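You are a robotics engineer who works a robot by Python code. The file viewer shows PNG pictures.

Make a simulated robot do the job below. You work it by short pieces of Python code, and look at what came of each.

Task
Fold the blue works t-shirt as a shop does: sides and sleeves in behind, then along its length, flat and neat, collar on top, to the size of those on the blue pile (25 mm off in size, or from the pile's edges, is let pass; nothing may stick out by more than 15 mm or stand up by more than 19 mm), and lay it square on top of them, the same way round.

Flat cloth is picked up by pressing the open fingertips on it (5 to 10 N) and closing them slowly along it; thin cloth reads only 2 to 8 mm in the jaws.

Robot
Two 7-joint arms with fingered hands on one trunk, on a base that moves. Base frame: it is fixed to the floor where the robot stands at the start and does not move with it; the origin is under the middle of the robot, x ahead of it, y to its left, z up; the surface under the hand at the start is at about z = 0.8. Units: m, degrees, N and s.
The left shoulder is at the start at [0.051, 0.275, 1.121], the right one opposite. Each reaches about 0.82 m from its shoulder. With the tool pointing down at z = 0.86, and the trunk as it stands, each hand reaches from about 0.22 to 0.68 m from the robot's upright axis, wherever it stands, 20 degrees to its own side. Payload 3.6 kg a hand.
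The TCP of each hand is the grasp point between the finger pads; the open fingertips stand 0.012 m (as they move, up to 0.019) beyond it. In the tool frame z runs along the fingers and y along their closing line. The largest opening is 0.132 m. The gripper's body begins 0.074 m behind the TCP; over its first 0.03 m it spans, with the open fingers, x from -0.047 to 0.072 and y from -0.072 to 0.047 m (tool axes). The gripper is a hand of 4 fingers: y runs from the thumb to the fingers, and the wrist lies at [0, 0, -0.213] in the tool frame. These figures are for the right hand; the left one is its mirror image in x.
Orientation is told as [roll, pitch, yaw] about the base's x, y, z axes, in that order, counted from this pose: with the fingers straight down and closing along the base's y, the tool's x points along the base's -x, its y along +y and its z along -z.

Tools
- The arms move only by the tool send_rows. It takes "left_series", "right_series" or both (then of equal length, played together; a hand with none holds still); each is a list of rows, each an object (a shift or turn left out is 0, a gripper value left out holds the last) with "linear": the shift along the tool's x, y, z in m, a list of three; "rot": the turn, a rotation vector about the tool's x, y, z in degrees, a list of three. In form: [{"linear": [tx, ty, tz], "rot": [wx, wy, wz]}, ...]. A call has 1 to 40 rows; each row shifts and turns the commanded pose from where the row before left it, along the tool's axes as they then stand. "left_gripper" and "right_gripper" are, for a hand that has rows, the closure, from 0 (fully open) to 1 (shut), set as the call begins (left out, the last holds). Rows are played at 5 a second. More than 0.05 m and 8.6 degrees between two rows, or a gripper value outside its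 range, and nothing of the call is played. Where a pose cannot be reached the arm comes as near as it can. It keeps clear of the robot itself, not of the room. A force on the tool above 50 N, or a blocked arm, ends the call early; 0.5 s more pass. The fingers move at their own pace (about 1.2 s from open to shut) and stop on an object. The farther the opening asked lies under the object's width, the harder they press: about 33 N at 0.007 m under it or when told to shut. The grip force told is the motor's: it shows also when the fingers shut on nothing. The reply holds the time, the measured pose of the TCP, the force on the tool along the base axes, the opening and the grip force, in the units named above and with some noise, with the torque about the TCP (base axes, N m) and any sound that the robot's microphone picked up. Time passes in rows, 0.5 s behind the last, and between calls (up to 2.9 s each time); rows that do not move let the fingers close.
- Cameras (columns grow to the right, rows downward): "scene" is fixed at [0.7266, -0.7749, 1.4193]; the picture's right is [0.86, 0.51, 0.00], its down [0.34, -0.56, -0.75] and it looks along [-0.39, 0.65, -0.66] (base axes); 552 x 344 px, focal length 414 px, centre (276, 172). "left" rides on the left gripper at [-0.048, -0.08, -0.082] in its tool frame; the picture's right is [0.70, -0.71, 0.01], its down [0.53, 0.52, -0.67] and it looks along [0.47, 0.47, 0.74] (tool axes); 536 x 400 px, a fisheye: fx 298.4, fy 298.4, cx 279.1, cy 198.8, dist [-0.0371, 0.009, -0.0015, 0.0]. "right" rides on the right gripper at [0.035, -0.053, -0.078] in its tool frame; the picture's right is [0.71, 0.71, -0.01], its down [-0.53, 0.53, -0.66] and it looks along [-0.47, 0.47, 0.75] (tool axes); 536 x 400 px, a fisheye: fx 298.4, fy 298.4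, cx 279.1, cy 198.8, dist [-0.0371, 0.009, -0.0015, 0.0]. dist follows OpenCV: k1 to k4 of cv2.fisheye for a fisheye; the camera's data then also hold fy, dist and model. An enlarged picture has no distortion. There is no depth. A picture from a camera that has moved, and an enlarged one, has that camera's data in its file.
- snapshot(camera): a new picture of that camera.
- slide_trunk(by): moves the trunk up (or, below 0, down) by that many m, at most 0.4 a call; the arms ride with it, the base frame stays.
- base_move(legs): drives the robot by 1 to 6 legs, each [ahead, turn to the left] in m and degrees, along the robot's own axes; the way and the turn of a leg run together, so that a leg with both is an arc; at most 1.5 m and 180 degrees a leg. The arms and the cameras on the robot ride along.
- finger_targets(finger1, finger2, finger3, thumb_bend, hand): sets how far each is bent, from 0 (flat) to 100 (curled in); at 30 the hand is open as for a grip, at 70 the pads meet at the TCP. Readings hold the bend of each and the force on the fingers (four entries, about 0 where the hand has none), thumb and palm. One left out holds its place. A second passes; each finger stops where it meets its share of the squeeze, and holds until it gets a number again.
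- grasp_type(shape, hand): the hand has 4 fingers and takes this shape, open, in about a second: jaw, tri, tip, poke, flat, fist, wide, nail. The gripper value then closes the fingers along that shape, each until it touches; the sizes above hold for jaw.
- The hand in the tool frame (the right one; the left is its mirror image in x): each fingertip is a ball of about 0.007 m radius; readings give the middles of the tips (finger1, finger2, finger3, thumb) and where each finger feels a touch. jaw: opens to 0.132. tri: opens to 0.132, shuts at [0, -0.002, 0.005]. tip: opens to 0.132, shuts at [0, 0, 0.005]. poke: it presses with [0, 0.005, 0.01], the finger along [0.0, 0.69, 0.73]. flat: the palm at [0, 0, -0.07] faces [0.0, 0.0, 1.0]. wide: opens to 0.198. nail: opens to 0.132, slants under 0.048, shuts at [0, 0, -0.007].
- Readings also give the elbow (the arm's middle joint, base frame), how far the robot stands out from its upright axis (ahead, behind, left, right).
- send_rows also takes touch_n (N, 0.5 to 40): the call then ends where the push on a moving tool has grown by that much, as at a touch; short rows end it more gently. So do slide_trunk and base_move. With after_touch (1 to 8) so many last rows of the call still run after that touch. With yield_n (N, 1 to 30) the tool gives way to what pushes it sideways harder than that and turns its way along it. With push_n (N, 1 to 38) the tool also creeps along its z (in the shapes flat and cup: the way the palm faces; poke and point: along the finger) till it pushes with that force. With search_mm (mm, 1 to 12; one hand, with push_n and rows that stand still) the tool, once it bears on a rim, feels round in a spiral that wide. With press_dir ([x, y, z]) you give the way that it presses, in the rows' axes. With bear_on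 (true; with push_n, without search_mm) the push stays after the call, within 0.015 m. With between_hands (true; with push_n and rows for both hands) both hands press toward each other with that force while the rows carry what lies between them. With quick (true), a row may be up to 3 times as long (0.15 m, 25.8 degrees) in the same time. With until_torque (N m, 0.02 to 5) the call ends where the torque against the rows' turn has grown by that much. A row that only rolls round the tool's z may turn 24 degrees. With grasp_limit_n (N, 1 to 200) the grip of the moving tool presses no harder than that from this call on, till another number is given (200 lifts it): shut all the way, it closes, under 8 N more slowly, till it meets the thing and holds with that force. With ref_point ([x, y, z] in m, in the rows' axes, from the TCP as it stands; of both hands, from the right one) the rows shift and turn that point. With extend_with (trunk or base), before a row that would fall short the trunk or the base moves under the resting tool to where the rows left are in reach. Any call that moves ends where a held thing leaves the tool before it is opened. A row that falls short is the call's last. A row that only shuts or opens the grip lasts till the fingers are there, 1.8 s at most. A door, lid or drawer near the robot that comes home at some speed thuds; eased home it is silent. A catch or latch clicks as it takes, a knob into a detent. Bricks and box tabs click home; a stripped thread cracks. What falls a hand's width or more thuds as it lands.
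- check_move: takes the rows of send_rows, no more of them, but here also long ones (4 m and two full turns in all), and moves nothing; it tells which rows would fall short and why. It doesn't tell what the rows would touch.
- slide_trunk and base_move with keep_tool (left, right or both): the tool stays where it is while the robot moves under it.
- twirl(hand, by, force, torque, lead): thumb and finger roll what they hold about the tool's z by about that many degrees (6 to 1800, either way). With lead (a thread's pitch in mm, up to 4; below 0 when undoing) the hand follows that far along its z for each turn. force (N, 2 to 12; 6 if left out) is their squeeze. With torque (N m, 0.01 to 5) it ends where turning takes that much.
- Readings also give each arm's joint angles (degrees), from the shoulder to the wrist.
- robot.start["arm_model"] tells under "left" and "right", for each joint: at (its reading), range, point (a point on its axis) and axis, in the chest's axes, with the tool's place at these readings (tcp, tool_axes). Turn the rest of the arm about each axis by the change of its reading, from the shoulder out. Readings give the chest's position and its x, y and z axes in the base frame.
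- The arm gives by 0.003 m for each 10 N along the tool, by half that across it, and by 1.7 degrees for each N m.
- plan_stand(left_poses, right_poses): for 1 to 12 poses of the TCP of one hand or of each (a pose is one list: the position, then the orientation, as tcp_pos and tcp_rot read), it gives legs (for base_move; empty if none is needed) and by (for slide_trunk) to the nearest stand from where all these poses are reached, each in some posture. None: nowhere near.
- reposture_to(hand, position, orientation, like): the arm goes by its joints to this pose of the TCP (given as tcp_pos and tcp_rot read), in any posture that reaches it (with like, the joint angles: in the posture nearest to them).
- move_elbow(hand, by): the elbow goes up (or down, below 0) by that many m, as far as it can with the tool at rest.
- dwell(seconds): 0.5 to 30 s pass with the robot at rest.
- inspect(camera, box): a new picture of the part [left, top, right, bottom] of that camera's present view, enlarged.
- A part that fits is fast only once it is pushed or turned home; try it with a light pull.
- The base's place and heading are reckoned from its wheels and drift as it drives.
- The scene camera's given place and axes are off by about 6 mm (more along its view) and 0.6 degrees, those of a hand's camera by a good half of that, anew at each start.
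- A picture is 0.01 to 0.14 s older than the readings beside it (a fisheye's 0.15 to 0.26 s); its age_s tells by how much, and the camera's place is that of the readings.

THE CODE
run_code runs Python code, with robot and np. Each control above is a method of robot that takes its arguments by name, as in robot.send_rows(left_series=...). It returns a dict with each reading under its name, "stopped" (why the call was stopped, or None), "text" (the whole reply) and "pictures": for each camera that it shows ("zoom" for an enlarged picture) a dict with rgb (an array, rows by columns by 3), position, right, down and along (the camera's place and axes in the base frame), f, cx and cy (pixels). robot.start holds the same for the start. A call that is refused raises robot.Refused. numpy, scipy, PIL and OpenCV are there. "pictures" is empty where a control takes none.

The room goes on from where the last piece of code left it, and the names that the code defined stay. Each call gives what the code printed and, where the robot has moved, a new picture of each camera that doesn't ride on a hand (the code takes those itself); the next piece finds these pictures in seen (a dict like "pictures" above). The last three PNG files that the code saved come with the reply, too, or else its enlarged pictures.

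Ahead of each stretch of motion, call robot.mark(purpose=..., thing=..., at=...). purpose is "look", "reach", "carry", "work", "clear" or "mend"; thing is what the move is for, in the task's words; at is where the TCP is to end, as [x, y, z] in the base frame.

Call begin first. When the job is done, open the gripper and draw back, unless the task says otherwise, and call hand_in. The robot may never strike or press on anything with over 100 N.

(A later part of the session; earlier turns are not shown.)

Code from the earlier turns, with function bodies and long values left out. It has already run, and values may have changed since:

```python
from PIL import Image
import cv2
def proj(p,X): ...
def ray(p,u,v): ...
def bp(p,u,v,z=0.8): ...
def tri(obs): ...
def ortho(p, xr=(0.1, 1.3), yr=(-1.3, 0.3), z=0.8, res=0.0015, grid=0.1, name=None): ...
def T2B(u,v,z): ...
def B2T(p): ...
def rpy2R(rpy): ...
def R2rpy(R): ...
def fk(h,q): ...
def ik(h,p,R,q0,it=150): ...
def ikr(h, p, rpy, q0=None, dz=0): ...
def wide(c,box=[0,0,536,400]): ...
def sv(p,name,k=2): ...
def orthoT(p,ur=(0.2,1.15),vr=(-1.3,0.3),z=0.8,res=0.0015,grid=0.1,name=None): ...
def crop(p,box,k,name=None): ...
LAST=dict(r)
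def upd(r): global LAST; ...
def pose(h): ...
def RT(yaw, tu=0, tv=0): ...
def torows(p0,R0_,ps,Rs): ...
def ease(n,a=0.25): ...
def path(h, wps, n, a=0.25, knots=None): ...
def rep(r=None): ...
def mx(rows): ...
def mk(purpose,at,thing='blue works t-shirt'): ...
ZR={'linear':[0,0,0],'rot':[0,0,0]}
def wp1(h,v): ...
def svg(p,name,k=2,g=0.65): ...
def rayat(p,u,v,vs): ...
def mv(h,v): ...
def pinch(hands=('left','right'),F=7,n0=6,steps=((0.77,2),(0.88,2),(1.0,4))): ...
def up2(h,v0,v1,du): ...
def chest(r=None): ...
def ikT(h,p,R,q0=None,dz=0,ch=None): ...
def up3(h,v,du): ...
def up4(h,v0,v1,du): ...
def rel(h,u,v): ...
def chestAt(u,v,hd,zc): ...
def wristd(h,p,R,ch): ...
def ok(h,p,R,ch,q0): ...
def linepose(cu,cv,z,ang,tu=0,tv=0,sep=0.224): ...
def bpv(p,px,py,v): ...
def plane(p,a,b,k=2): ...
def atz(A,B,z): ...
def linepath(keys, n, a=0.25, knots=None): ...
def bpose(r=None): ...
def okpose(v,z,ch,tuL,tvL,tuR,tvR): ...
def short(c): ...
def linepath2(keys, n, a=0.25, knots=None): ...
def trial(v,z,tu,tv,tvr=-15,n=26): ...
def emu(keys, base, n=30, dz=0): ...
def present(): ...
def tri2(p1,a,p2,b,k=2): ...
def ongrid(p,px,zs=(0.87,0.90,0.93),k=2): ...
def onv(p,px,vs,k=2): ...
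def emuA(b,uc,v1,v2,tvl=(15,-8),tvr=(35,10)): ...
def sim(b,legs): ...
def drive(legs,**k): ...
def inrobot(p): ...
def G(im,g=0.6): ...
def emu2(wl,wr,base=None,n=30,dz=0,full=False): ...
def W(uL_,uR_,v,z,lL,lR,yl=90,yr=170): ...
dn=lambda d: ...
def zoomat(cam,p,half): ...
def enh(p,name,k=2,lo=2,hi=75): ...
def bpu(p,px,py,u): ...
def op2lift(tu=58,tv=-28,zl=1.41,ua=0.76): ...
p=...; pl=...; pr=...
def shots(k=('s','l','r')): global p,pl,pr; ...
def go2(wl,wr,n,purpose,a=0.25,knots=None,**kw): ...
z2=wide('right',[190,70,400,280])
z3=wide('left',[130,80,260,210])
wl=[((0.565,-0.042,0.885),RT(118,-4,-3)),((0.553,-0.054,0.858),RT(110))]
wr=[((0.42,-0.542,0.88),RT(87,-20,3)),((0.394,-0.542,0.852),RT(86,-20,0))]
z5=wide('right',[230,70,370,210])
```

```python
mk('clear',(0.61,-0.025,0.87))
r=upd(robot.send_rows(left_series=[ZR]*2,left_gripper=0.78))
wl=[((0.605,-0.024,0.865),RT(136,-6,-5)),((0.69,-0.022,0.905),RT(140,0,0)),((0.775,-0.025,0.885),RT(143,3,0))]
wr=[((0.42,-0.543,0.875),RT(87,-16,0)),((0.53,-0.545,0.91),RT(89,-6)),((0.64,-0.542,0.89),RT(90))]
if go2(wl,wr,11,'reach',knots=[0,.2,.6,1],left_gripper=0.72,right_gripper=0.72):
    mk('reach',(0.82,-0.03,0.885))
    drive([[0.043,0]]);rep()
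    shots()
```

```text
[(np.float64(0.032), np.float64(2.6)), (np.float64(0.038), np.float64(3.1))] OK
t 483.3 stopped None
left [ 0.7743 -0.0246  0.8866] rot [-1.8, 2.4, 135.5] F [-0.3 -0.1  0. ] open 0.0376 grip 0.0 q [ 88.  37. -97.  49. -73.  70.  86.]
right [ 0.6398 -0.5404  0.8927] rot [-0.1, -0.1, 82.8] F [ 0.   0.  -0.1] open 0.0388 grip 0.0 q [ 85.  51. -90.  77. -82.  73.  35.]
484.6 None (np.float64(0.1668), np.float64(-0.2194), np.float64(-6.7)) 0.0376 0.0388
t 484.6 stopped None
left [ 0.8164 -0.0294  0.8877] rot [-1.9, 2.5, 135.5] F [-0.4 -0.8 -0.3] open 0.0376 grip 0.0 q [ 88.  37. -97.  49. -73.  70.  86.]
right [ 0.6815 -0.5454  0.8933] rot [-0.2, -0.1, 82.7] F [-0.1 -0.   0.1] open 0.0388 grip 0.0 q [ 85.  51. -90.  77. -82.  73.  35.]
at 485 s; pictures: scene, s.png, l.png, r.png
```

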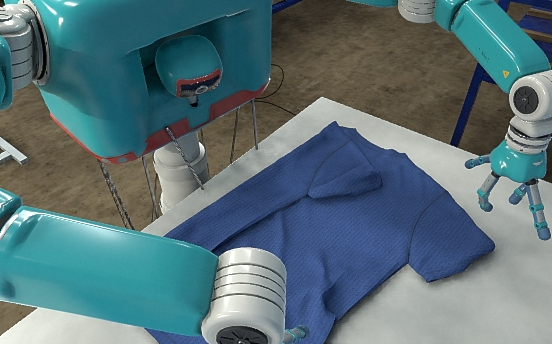

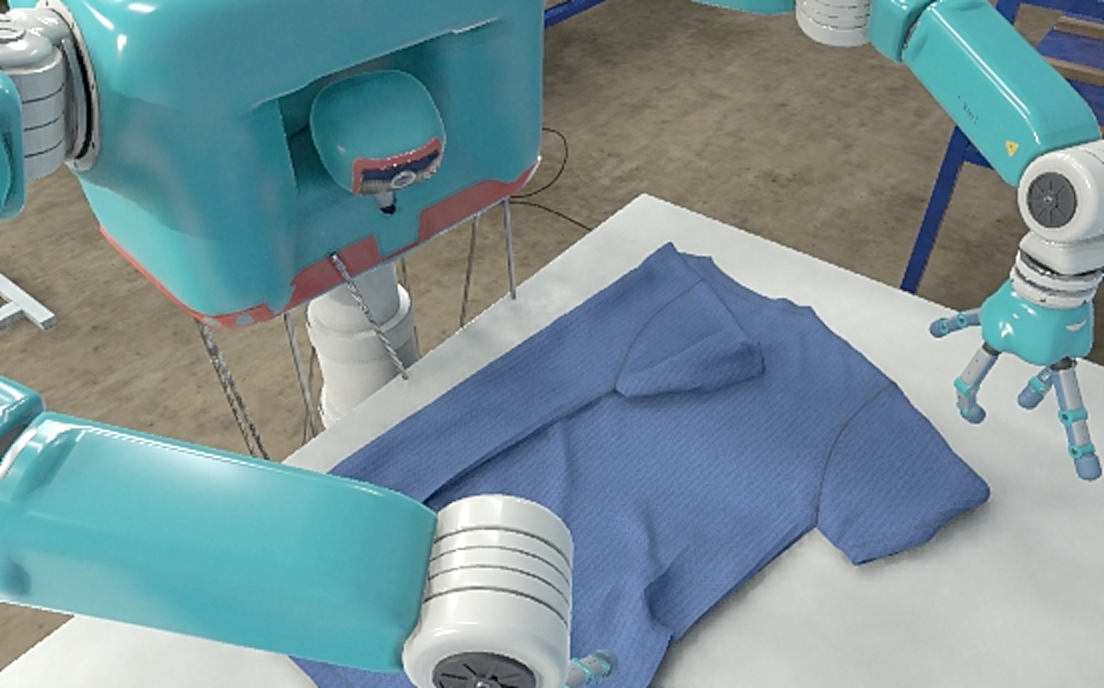

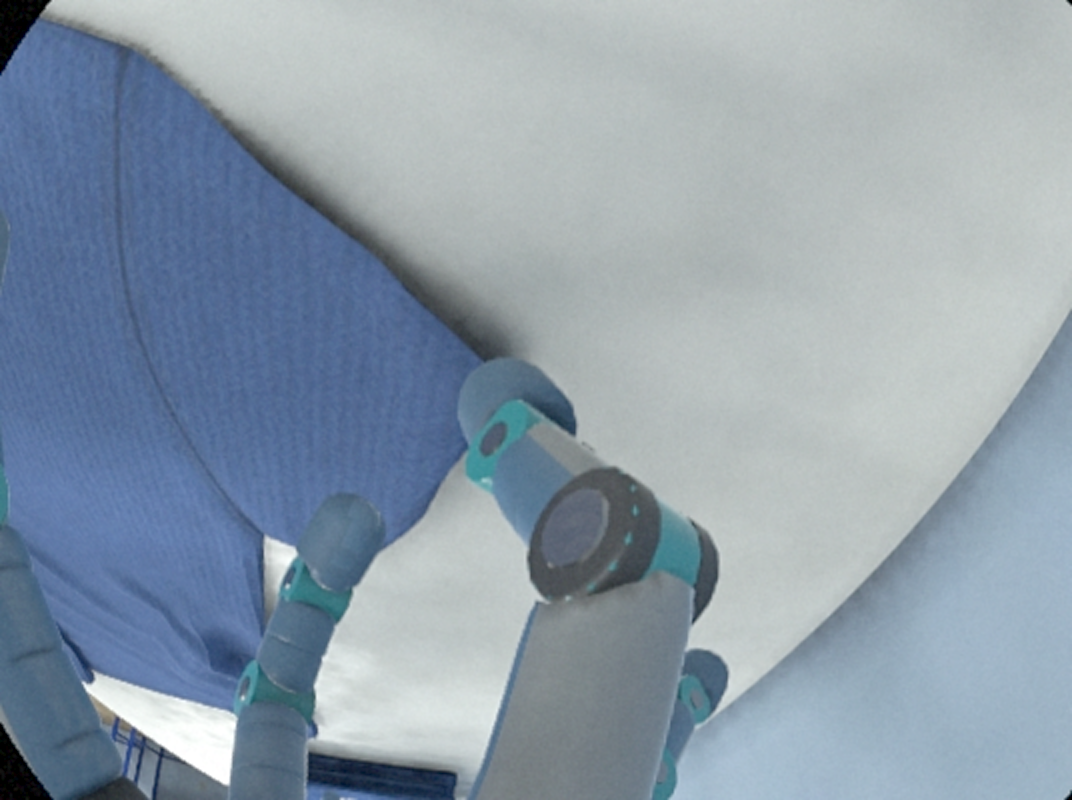

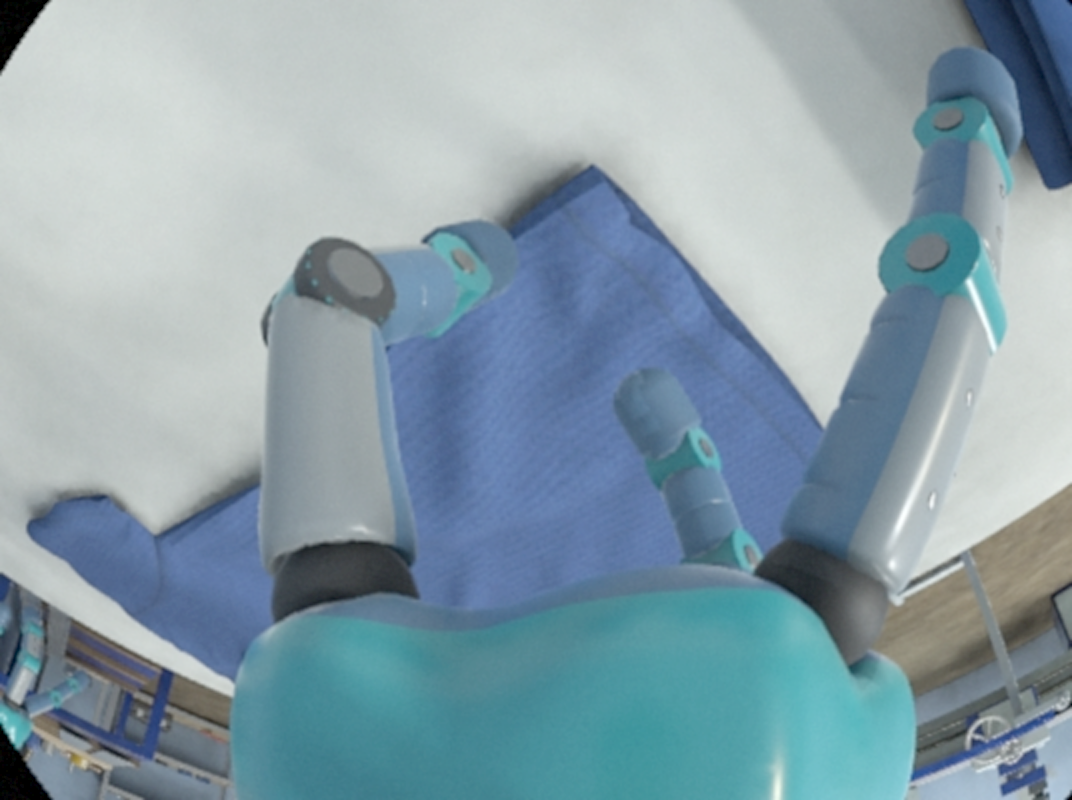

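```python
b=orthoT(pr,ur=(0.52,0.78),vr=(-0.62,-0.3),z=0.805,res=0.0004,grid=0.05);Image.fromarray(G(b)).save('o2.png')
c=orthoT(pl,ur=(0.66,0.92),vr=(-0.22,0.1),z=0.81,res=0.0004,grid=0.05);Image.fromarray(G(c)).save('o3.png')
z1=wide('scene',[395,190,515,290]);svg(z1,'a.png',k=2,g=0.55)
print(tri2(p,(988,492),pr,(28,528)),tri2(p,(818,525),pr,(158,537)),tri2(p,(818,525),pl,(263,536)),B2T(bp(pr,594/2,166/2,0.805)))
```

```text
(array([ 0.839, -0.04 ,  0.806]), np.float64(0.006)) (array([ 0.724, -0.16 ,  0.791]), np.float64(0.001)) (array([ 0.725, -0.175,  0.811]), np.float64(0.006)) [ 0.681958   -0.56346396  0.805     ]
at 485 s; pictures: o2.png, o3.png, a.png
```

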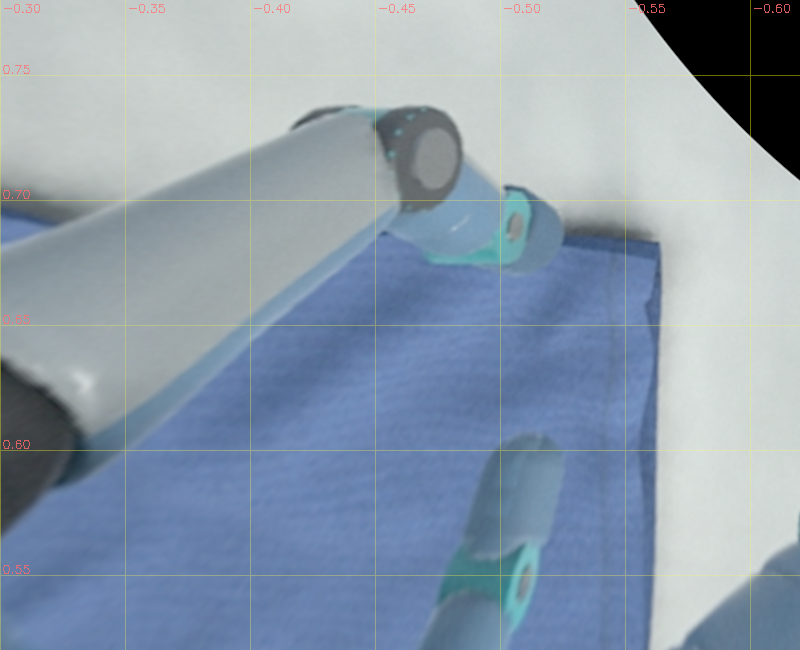

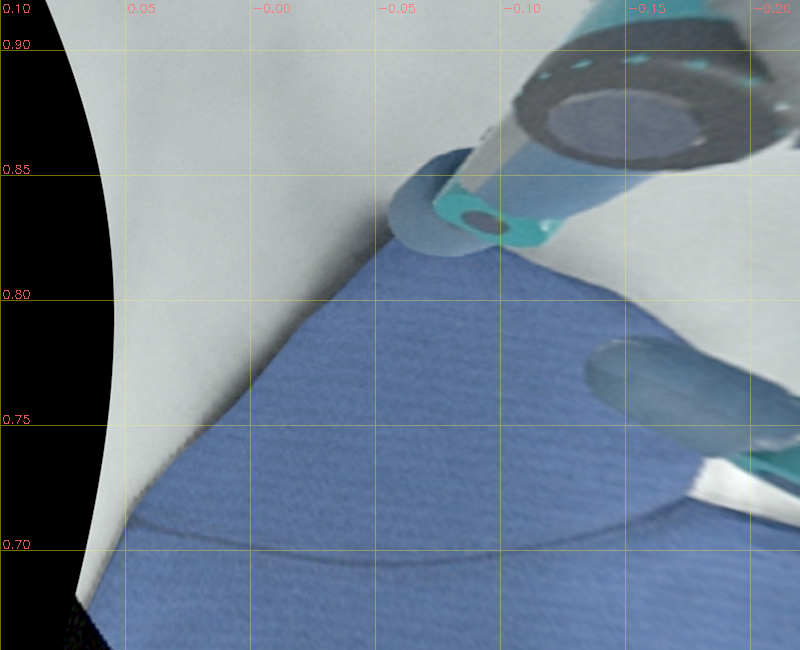

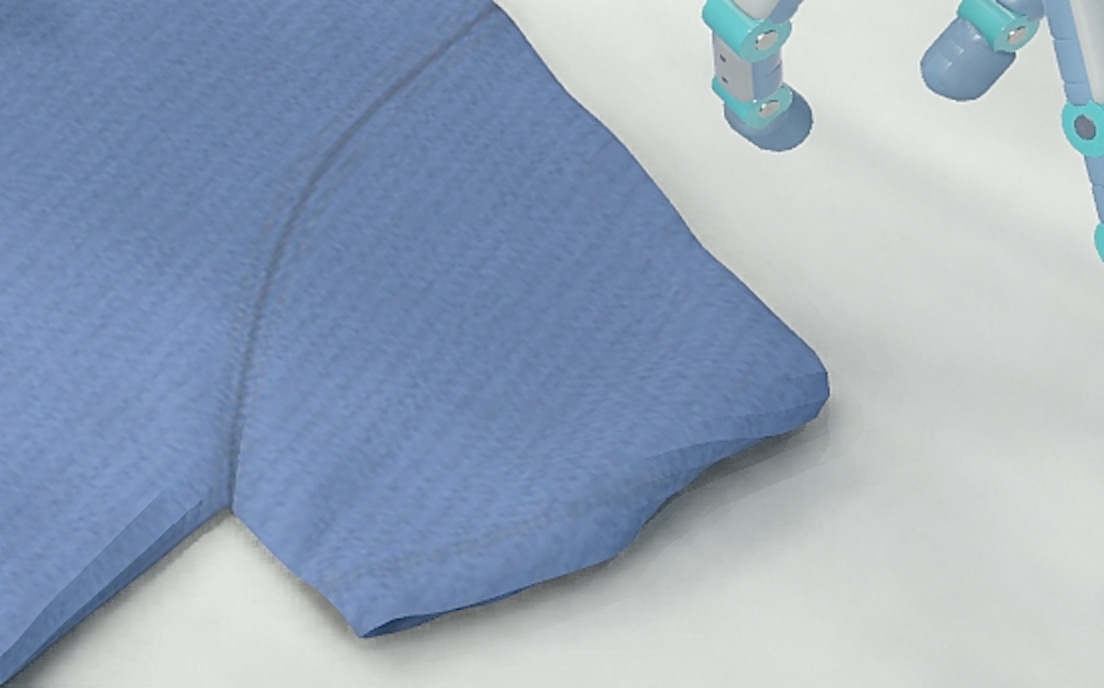

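```python
FL=[((0.80,-0.05,0.88),RT(90,6)),((0.72,-0.04,0.945),RT(90,10)),((0.62,-0.032,0.965),RT(90,10)),((0.535,-0.028,0.925),RT(90,8)),((0.488,-0.027,0.87),RT(90,6))]
FR=[((0.662,-0.547,0.85),RT(90,5)),((0.62,-0.547,0.872),RT(90,12)),((0.578,-0.545,0.877),RT(90,18)),((0.543,-0.542,0.864),RT(90,22)),((0.527,-0.54,0.85),RT(90,24))]
print(emu2([((0.835,-0.06,0.809),RT(90,2))]+FL+[((0.472,-0.026,0.838),RT(90,6))],[((0.686,-0.545,0.817),RT(90))]+FR+[((0.519,-0.54,0.836),RT(90,25))],n=40,full=True))
wl=[((0.83,-0.053,0.855),RT(105,2)),((0.834,-0.06,0.833),RT(90,2))]
wr=[((0.685,-0.545,0.855),RT(90)),((0.686,-0.545,0.83),RT(90))]
if go2(wl,wr,10,'reach',knots=[0,.68,1],left_gripper=0.76,right_gripper=0.76):
    shots(('l','r'))
```

```text
left hand would fall short: row 4, 5, 6, 7 (row 4: the arm is stretched; short by 0.009 m and 7.0 degrees; another posture of the arm reaches the last pose; with extend_with the robot looks for a place from which the rows are in reach)
[(np.float64(0.01), np.float64(7.3)), (np.float64(0.01), np.float64(0.0))] left hand would fall short: row 9 (row 9: the arm is stretched; short by 0.004 m and 2.0 degrees; the last pose is in reach with the trunk moved by -0.05 m; with extend_with the robot looks for a place from which the rows are in reach)
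at 485 s; pictures: scene
```

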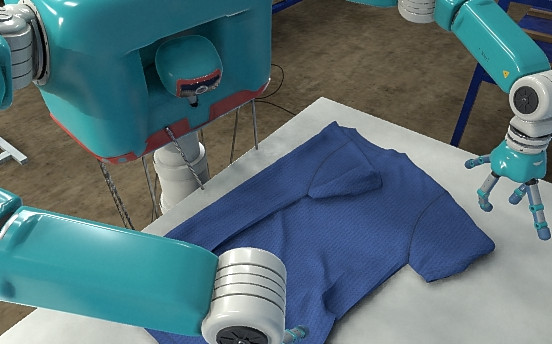

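```python
RL=RT(135,6,-5)
FL=[((0.795,-0.04,0.875),RT(125,7,-8)),((0.72,-0.035,0.94),RT(105,8,-14)),((0.62,-0.028,0.96),RT(85,6,-16)),((0.535,-0.022,0.922),RT(65,4,-12)),((0.49,-0.02,0.87),RT(52,2,-8))]
print(emu2([((0.824,-0.044,0.806),RL)]+FL+[((0.474,-0.02,0.838),RT(45,2,-6))],[((0.686,-0.545,0.817),RT(90))]+FR+[((0.519,-0.54,0.836),RT(90,25))],n=40,full=True))
wl=[((0.824,-0.044,0.833),RL)]
wr=[((0.686,-0.545,0.83),RT(90))]
if go2(wl,wr,7,'reach',left_gripper=0.76,right_gripper=0.76):
    shots(('l','r'))
```

```text
OK
[(np.float64(0.011), np.float64(1.8)), (np.float64(0.012), np.float64(0.0))] OK
t 486.6 stopped None
left [ 0.8255 -0.044   0.8322] rot [-0.7, 7.7, 127.5] F [-0.4 -0.3  0.1] open 0.0319 grip 0.0 q [ 81.  34. -95.  45. -74.  62.  75.]
right [ 0.6872 -0.5451  0.829 ] rot [0.0, 0.0, 82.9] F [ 0.  -0.1 -0.2] open 0.0315 grip 0.0 q [ 79.  46. -92.  70. -84.  68.  33.]
at 487 s; pictures: scene, l.png, r.png
```

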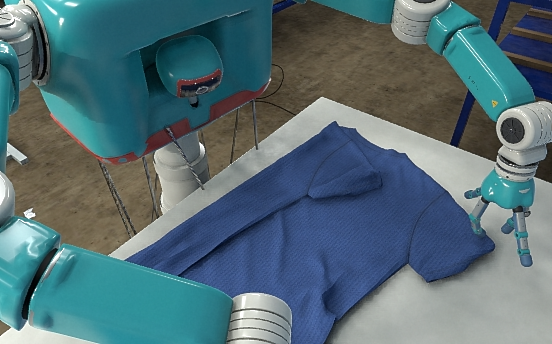

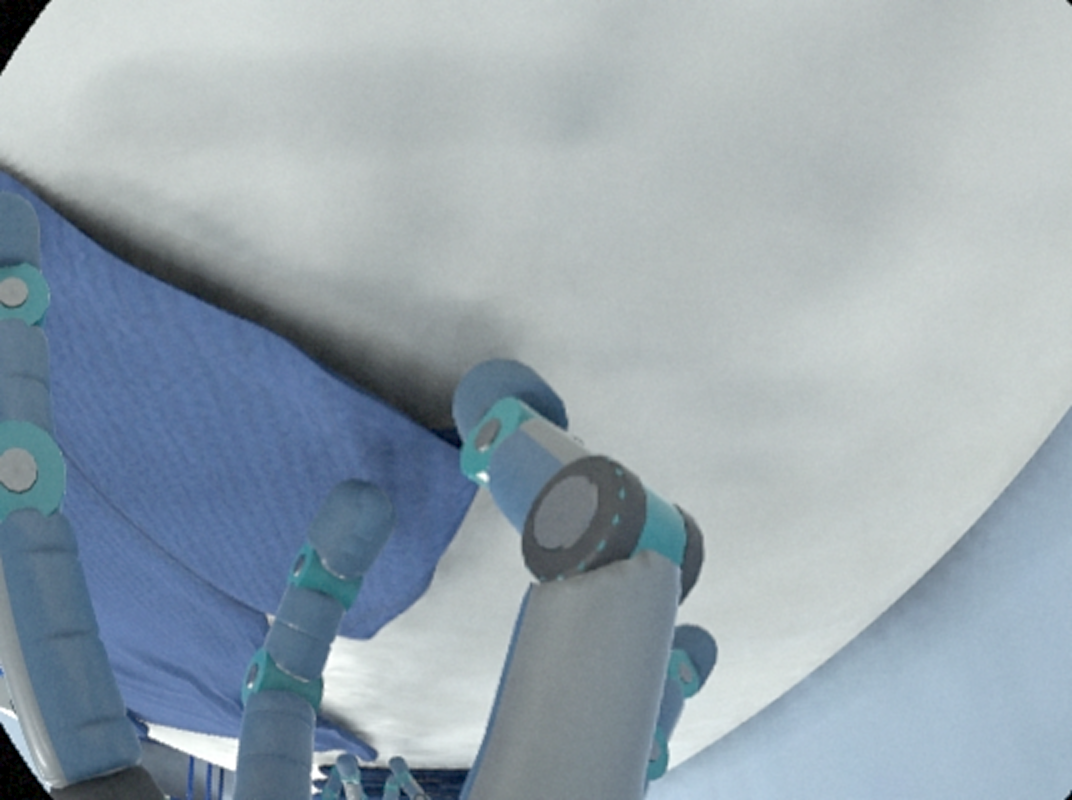

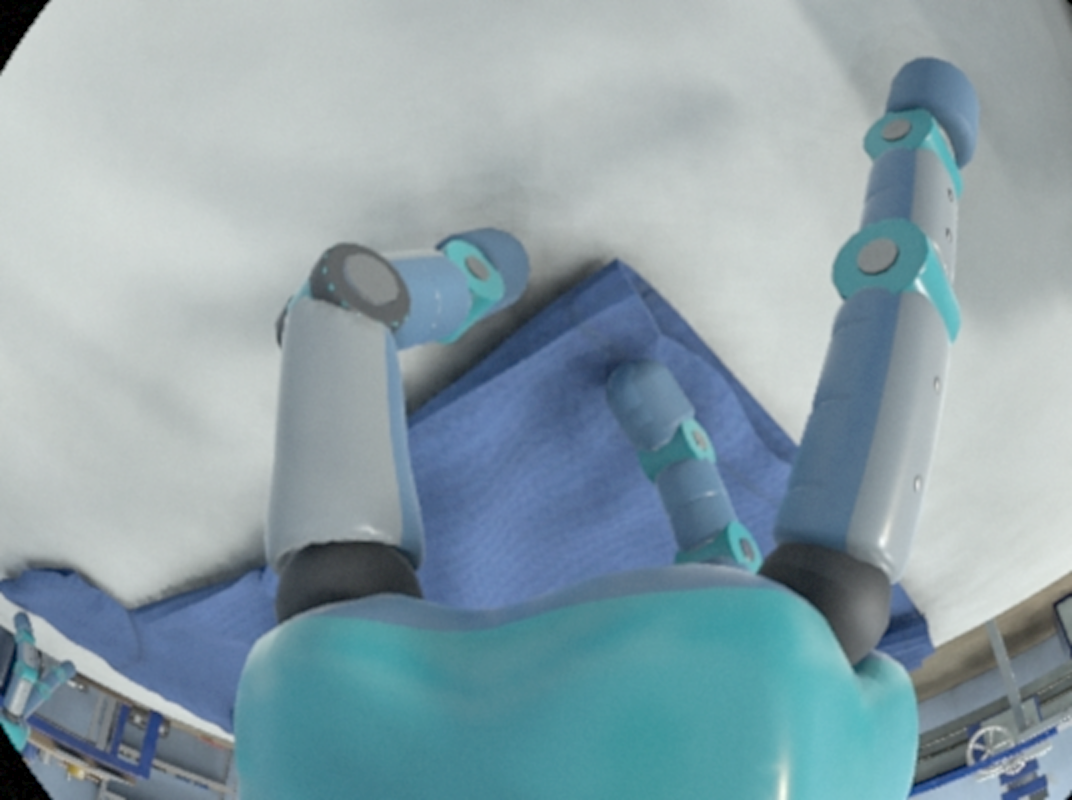

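```python
def land(h,pic,z=0.812,name=None,k=2):
    P,R=pose(h);im=cv2.resize(pic['rgb'],None,fx=k,fy=k,interpolation=cv2.INTER_CUBIC);im=G(im).copy()
    for t in np.array(LAST[h+'_fingertips'])[[1,3]]:
        X=P+R@t;X=X+R[:,2]*((z-X[2])/R[2,2]);x,y=proj(pic,X);cv2.circle(im,(int(x*k),int(y*k)),8,(255,0,0),2)
    if name: Image.fromarray(im).save(name)
land('left',pl,0.812,'l0.png')
mk('reach',(0.825,-0.044,0.808))
pinch(F=6,n0=8,steps=((0.86,2),(1.0,4)))
shots(('l','r'))
```

```text
t 488.7 stopped None
left [ 0.827  -0.0455  0.8138] rot [-0.7, 7.7, 127.5] F [-0.3 -0.4  0.9] open 0.0319 grip 0.1 q [ 80.  31. -95.  40. -74.  61.  73.]
right [ 0.6873 -0.5456  0.8181] rot [0.1, 0.0, 82.9] F [-0.9  0.2  6.7] open 0.0312 grip 0.0 q [ 78.  45. -92.  69. -85.  67.  32.]
t 492.8 stopped None
left [ 0.8275 -0.0471  0.8138] rot [-0.7, 7.8, 127.5] F [-1.4 -0.7  6.2] open 0.0 grip 33.2 q [ 79.  31. -95.  39. -74.  61.  73.]
right [ 0.6877 -0.5453  0.8141] rot [-0.2, -0.2, 82.9] F [-0.4  0.7  5.4] open 0.0125 grip 33.2 q [ 78.  44. -92.  69. -85.  66.  32.]
at 494 s; pictures: scene, l0.png, l.png, r.png
```

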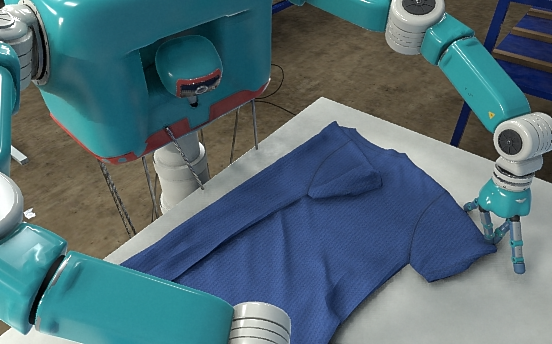

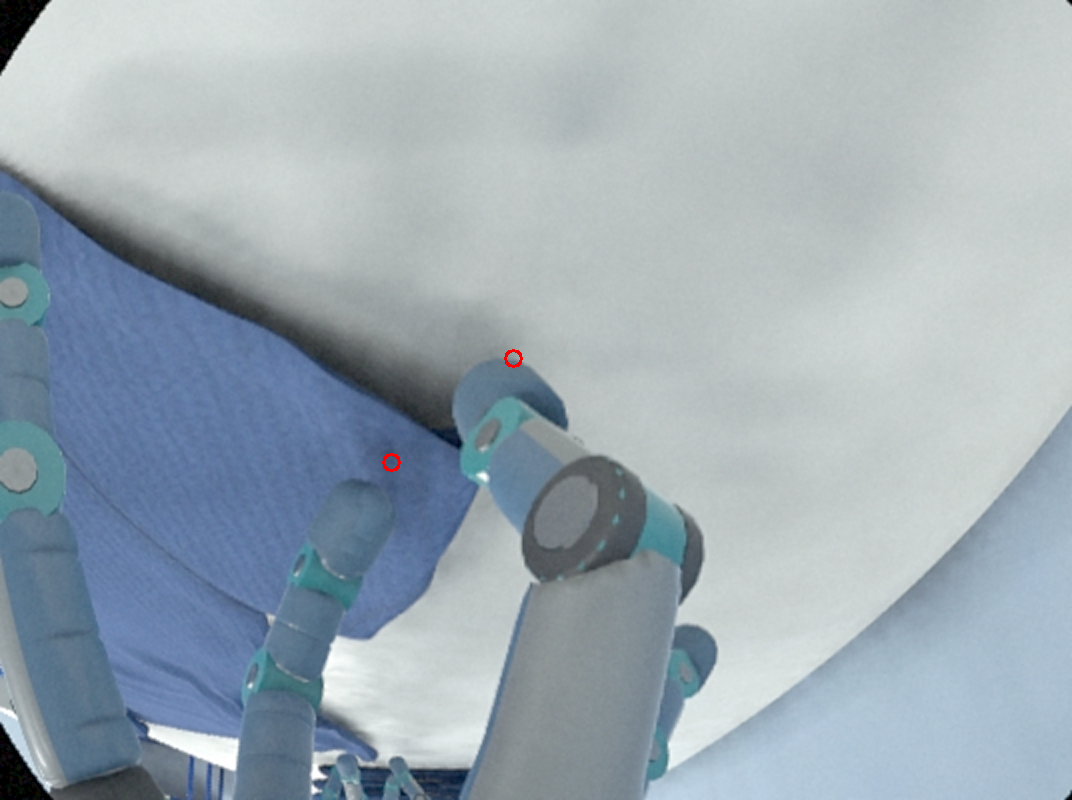

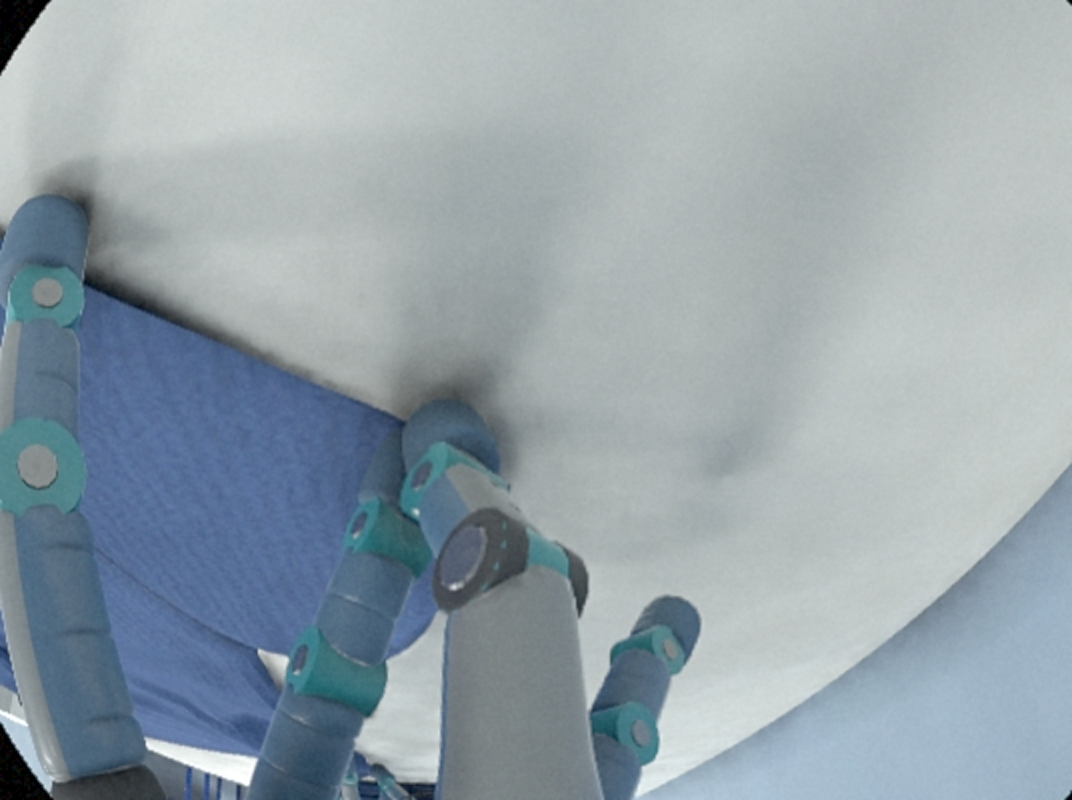

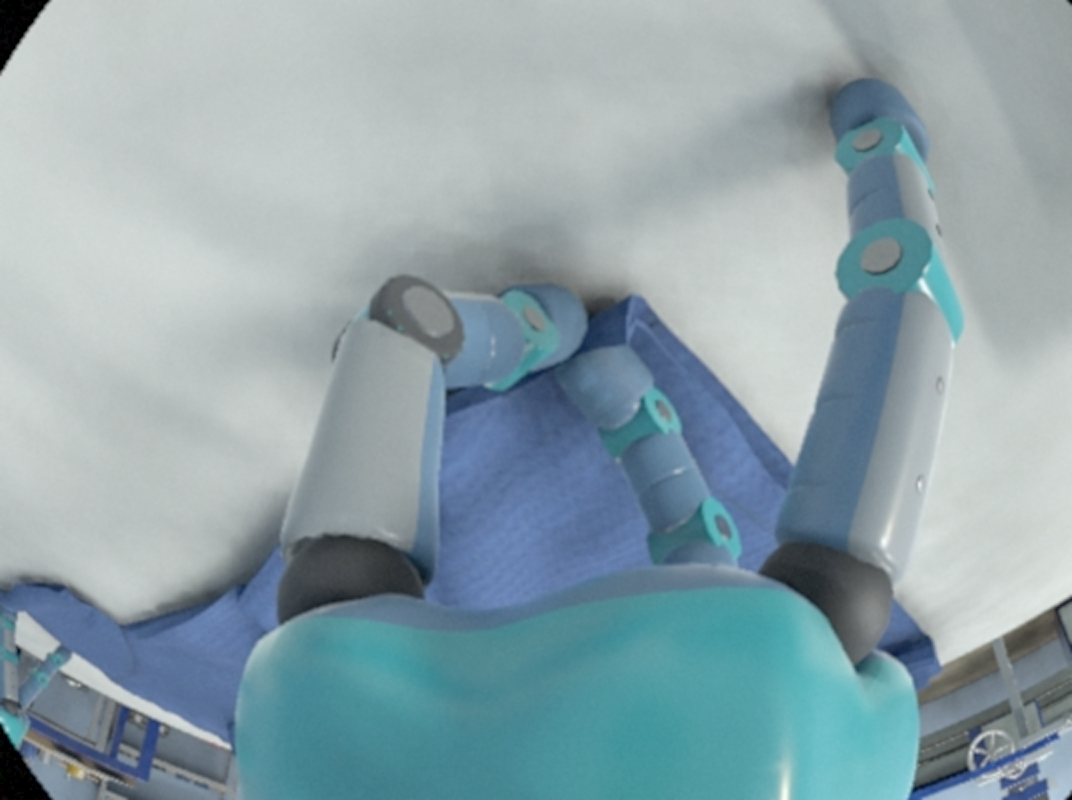

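```python
if go2([((0.815,-0.041,0.85),RT(130,7,-7))],[((0.678,-0.547,0.835),RT(90,3))],4,'work'):
    shots(('l','s'))
```

```text
[(np.float64(0.013), np.float64(1.9)), (np.float64(0.008), np.float64(0.9))] OK
t 498.0 stopped None
left [ 0.815  -0.0403  0.8468] rot [-0.9, 9.6, 122.5] F [-0.4 -0.2 -0.1] open 0.0 grip 33.1 q [ 82.  40. -95.  55. -75.  60.  75.]
right [ 0.6772 -0.5471  0.8322] rot [-2.6, 0.1, 82.9] F [ 0.2  0.  -0.2] open 0.0125 grip 33.0 q [ 79.  50. -92.  78. -88.  65.  37.]
at 500 s; pictures: scene, s.png, l.png
```

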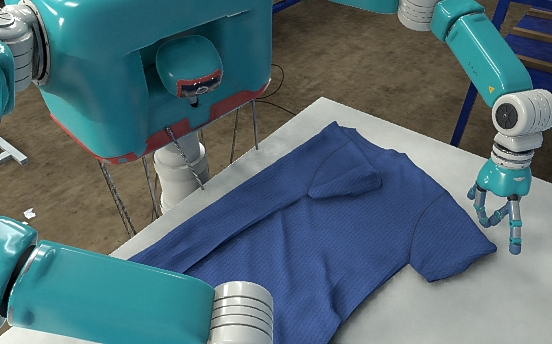

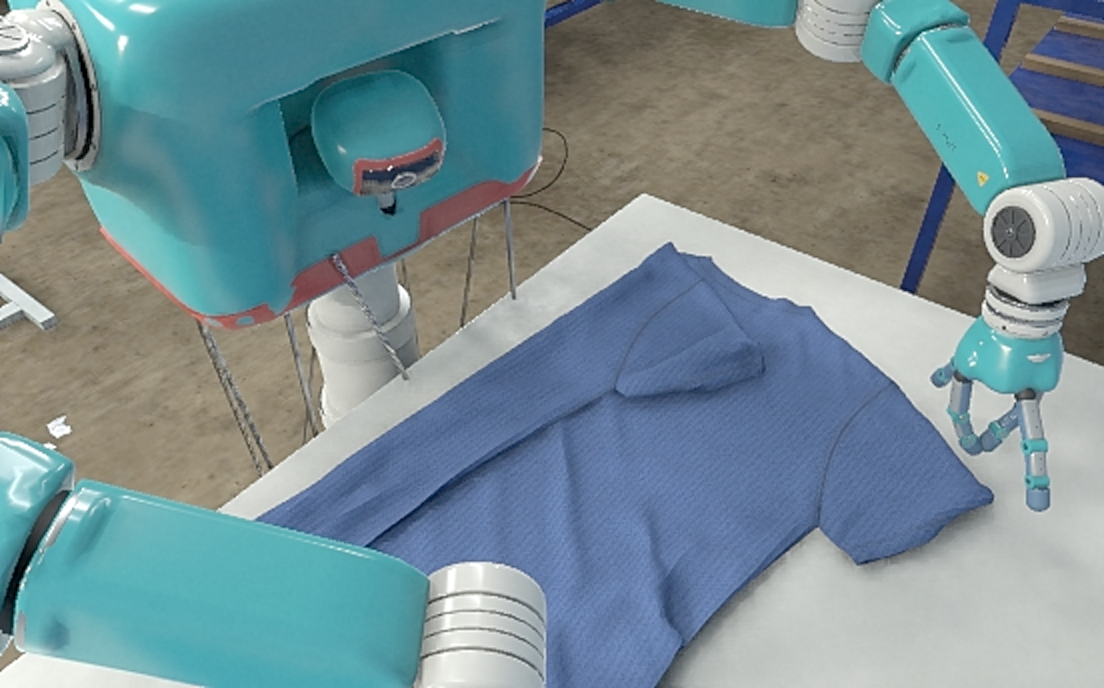

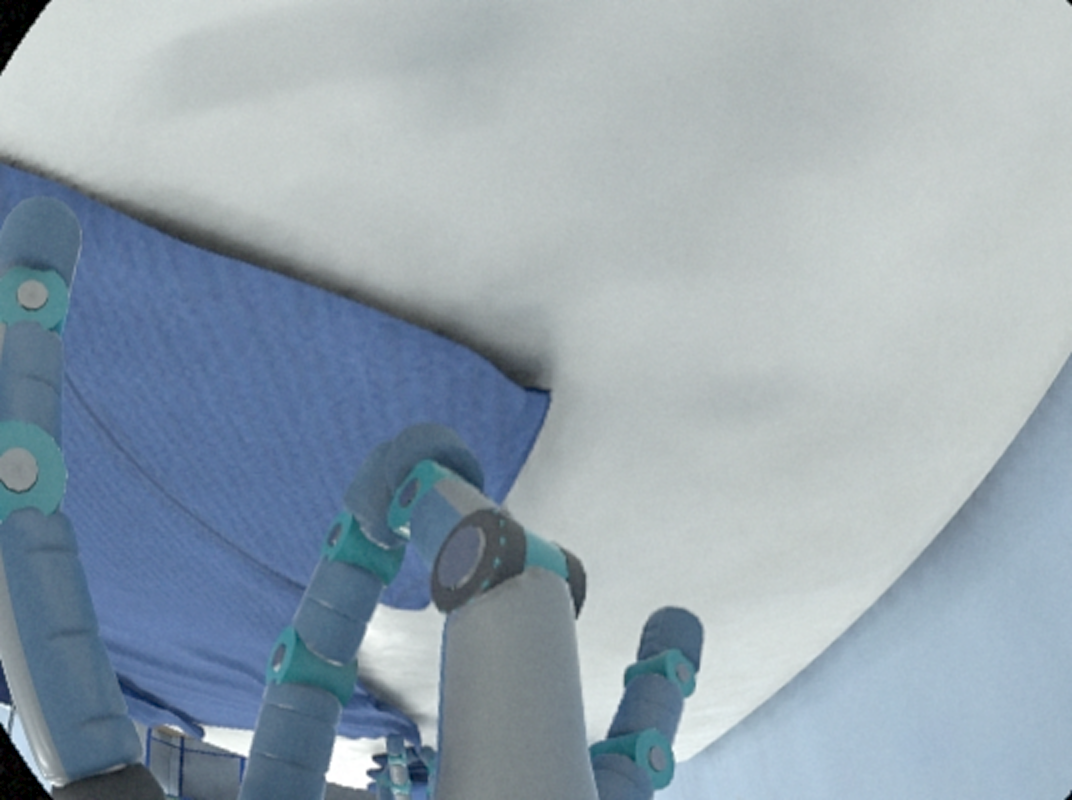

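```python
print(LAST['left_fingertips'])
print(tri2(p,(993,500),pl,(550,392)),tri2(p,(985,487),pl,(525,387)),tri2(p,(948,452),pl,(350,298)))
c=orthoT(pl,ur=(0.74,0.90),vr=(-0.14,0.06),z=0.812,res=0.00025,grid=0.02);Image.fromarray(G(c)).save('o3.png')
for yaw,tu,tv,u,v in [(135,3,-2.5,0.822,-0.047),(135,2,-2,0.822,-0.047),(135,0,0,0.82,-0.047),(135,4,-3,0.824,-0.047)]:
    L=path('left',[((u,v,0.803),RT(yaw,tu,tv))],5);print(yaw,tu,short(robot.check_move(left_series=L))[:120])
```

```text
[[-0.0915, 0.0002, -0.0044], [-0.0002, 0.0055, 0.0068], [0.0926, -0.0004, -0.0059], [0.0005, -0.0035, 0.0045]]
(array([ 0.842, -0.054,  0.814]), np.float64(0.0)) (array([ 0.834, -0.047,  0.817]), np.float64(0.004)) (array([ 0.795, -0.018,  0.809]), np.float64(0.009))
135 3 OK
135 2 OK
135 0 OK
135 4 OK
at 503 s; pictures: scene, o3.png
```

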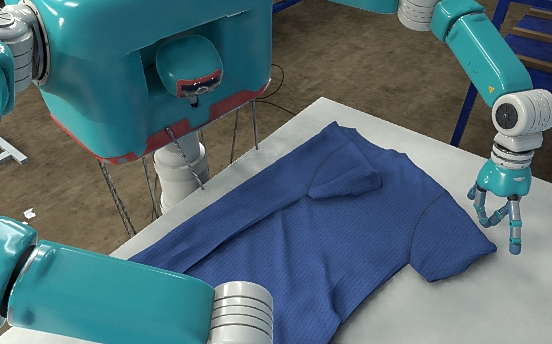

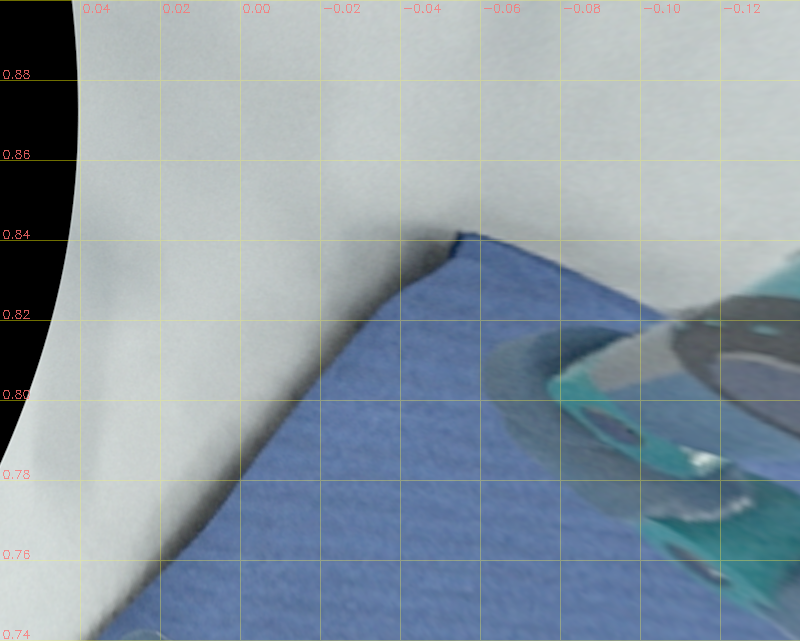

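```python
if go2([((0.818,-0.041,0.845),RT(133,3,-3)),((0.818,-0.041,0.822),RT(135,0.5,-0.5))],None,7,'mend',knots=[0,.5,1],left_gripper=0.70):
    r=upd(robot.send_rows(left_series=[ZR]*8,push_n=7));rep()
    shots(());svg(pl,'l0.png')
    if LAST['left_force'][2]>4:
        for g,n in ((0.80,2),(0.9,2),(1.0,4)):
            r=upd(robot.send_rows(left_series=[ZR]*n,left_gripper=g,push_n=7))
        rep();shots(('l',))
```

```text
[(np.float64(0.01), np.float64(2.4))] OK
t 507.1 stopped None
left [ 0.818  -0.0413  0.8221] rot [0.0, 1.0, 127.5] F [ 0.1 -0.4 -0.1] open 0.0388 grip 0.0 q [ 81.  27. -96.  33. -72.  70.  71.]
right [ 0.6771 -0.5471  0.8321] rot [-2.6, 0.1, 82.9] F [ 0.1  0.  -0.2] open 0.0122 grip 33.1 q [ 79.  50. -92.  78. -88.  65.  37.]
t 508.9 stopped None
left [ 0.8179 -0.0412  0.8112] rot [0.2, 1.2, 127.5] F [-1.7 -0.2  7.7] open 0.0399 grip 0.1 q [ 80.  25. -95.  29. -72.  70.  68.]
right [ 0.677  -0.5474  0.832 ] rot [-2.7, 0.1, 82.9] F [ 0.  -0.2 -0.2] open 0.0122 grip 32.8 q [ 79.  49. -92.  77. -88.  65.  37.]
Traceback (most recent call last):
  File "code183", line 5, in <module>
    if LAST['left_force'][2]>4:
       ~~~~^^^^^^^^^^^^^^
KeyError: 'left_force'
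at 509 s; pictures: scene, l0.png
```

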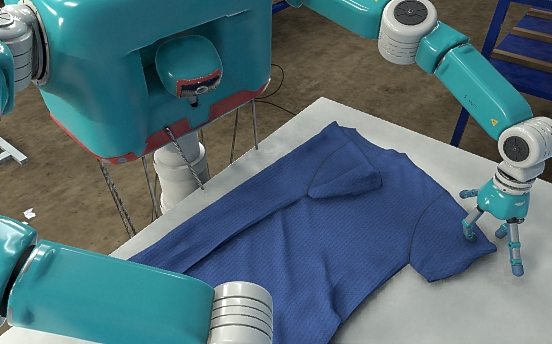

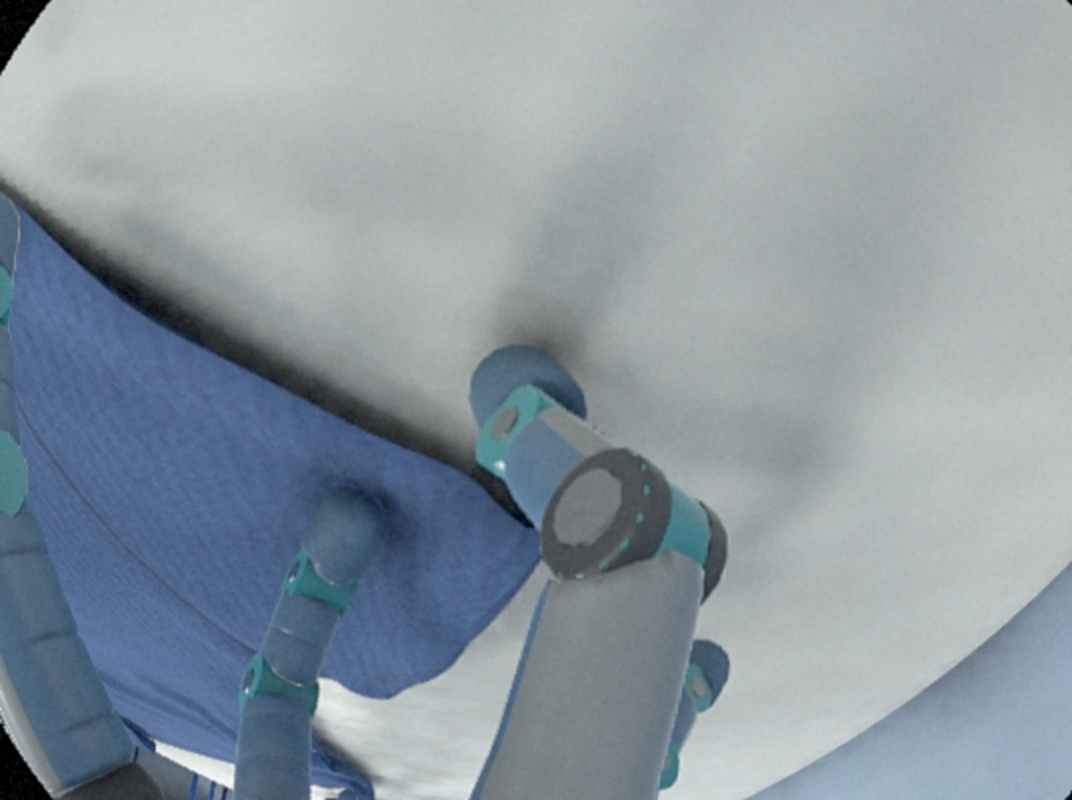

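```python
print([k for k in LAST if 'force' in k.lower()])
for g,n in ((0.80,2),(0.9,2),(1.0,4)):
    r=upd(robot.send_rows(left_series=[ZR]*n,left_gripper=g,push_n=7))
rep();shots(('l',))
```

```text
['left_ft_force', 'left_mean force', 'left_grip_force', 'left_finger forces', 'right_ft_force', 'right_mean force', 'right_grip_force', 'right_finger forces']
t 514.0 stopped None
left [ 0.8177 -0.042   0.8072] rot [-0.1, 0.9, 127.4] F [-1.  -0.3  6.1] open 0.0122 grip 33.6 q [ 79.  24. -95.  28. -72.  70.  68.]
right [ 0.6771 -0.5476  0.8315] rot [-2.7, 0.1, 82.9] F [ 0.1 -0.1 -0.2] open 0.0122 grip 32.5 q [ 79.  49. -92.  77. -88.  65.  37.]
at 516 s; pictures: scene, l.png
```

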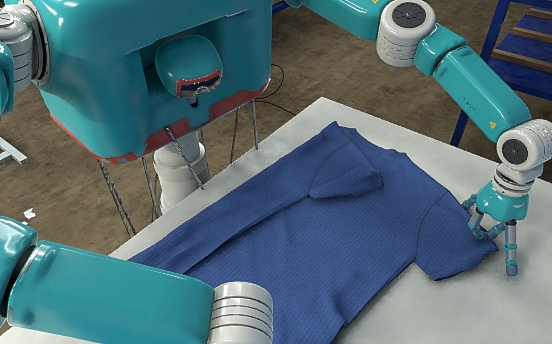

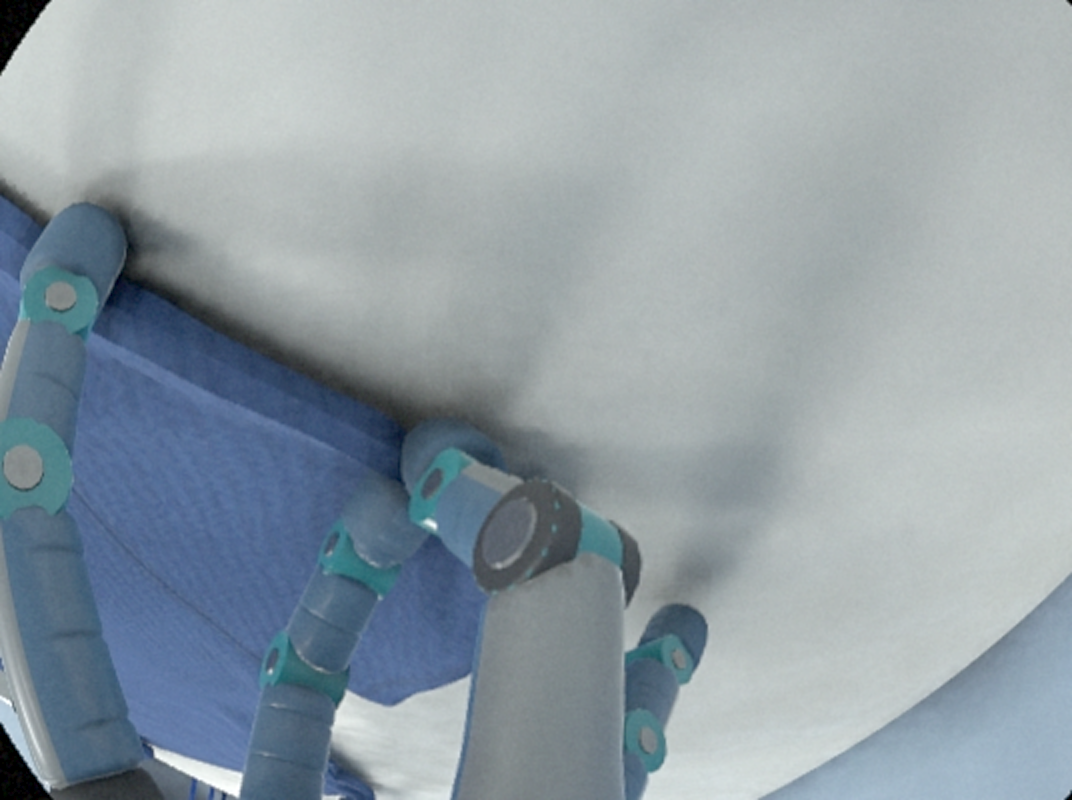

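```python
wl=[((0.80,-0.036,0.865),RT(128,4,-6)),((0.735,-0.03,0.93),RT(108,8,-13)),((0.645,-0.024,0.957),RT(90,6,-16))]
wr=[((0.66,-0.549,0.852),RT(90,6)),((0.625,-0.548,0.87),RT(90,12,3)),((0.588,-0.546,0.875),RT(90,17,5))]
if go2(wl,wr,12,'work',knots=[0,.25,.62,1]):
    shots(('s','r'))
    a=orthoT(p,ur=(0.25,0.9),vr=(-0.65,0.25),z=0.81,res=0.001,grid=0.05);Image.fromarray(G(a)).save('o.png')
```

```text
[(np.float64(0.029), np.float64(6.7)), (np.float64(0.012), np.float64(2.0))] OK
t 521.6 stopped None
left [ 0.6444 -0.0246  0.953 ] rot [-5.9, 15.6, 81.2] F [-0.2 -0.4 -0.1] open 0.0106 grip 33.2 q [ 88.  74. -90. 114. -81.  57.  60.]
right [ 0.5884 -0.5464  0.8744] rot [-16.9, -4.9, 84.1] F [ 0.3 -0.1 -0.1] open 0.0122 grip 32.9 q [  78.   72.  -93.  117. -108.   53.   61.]
at 523 s; pictures: scene, s.png, r.png, o.png
```

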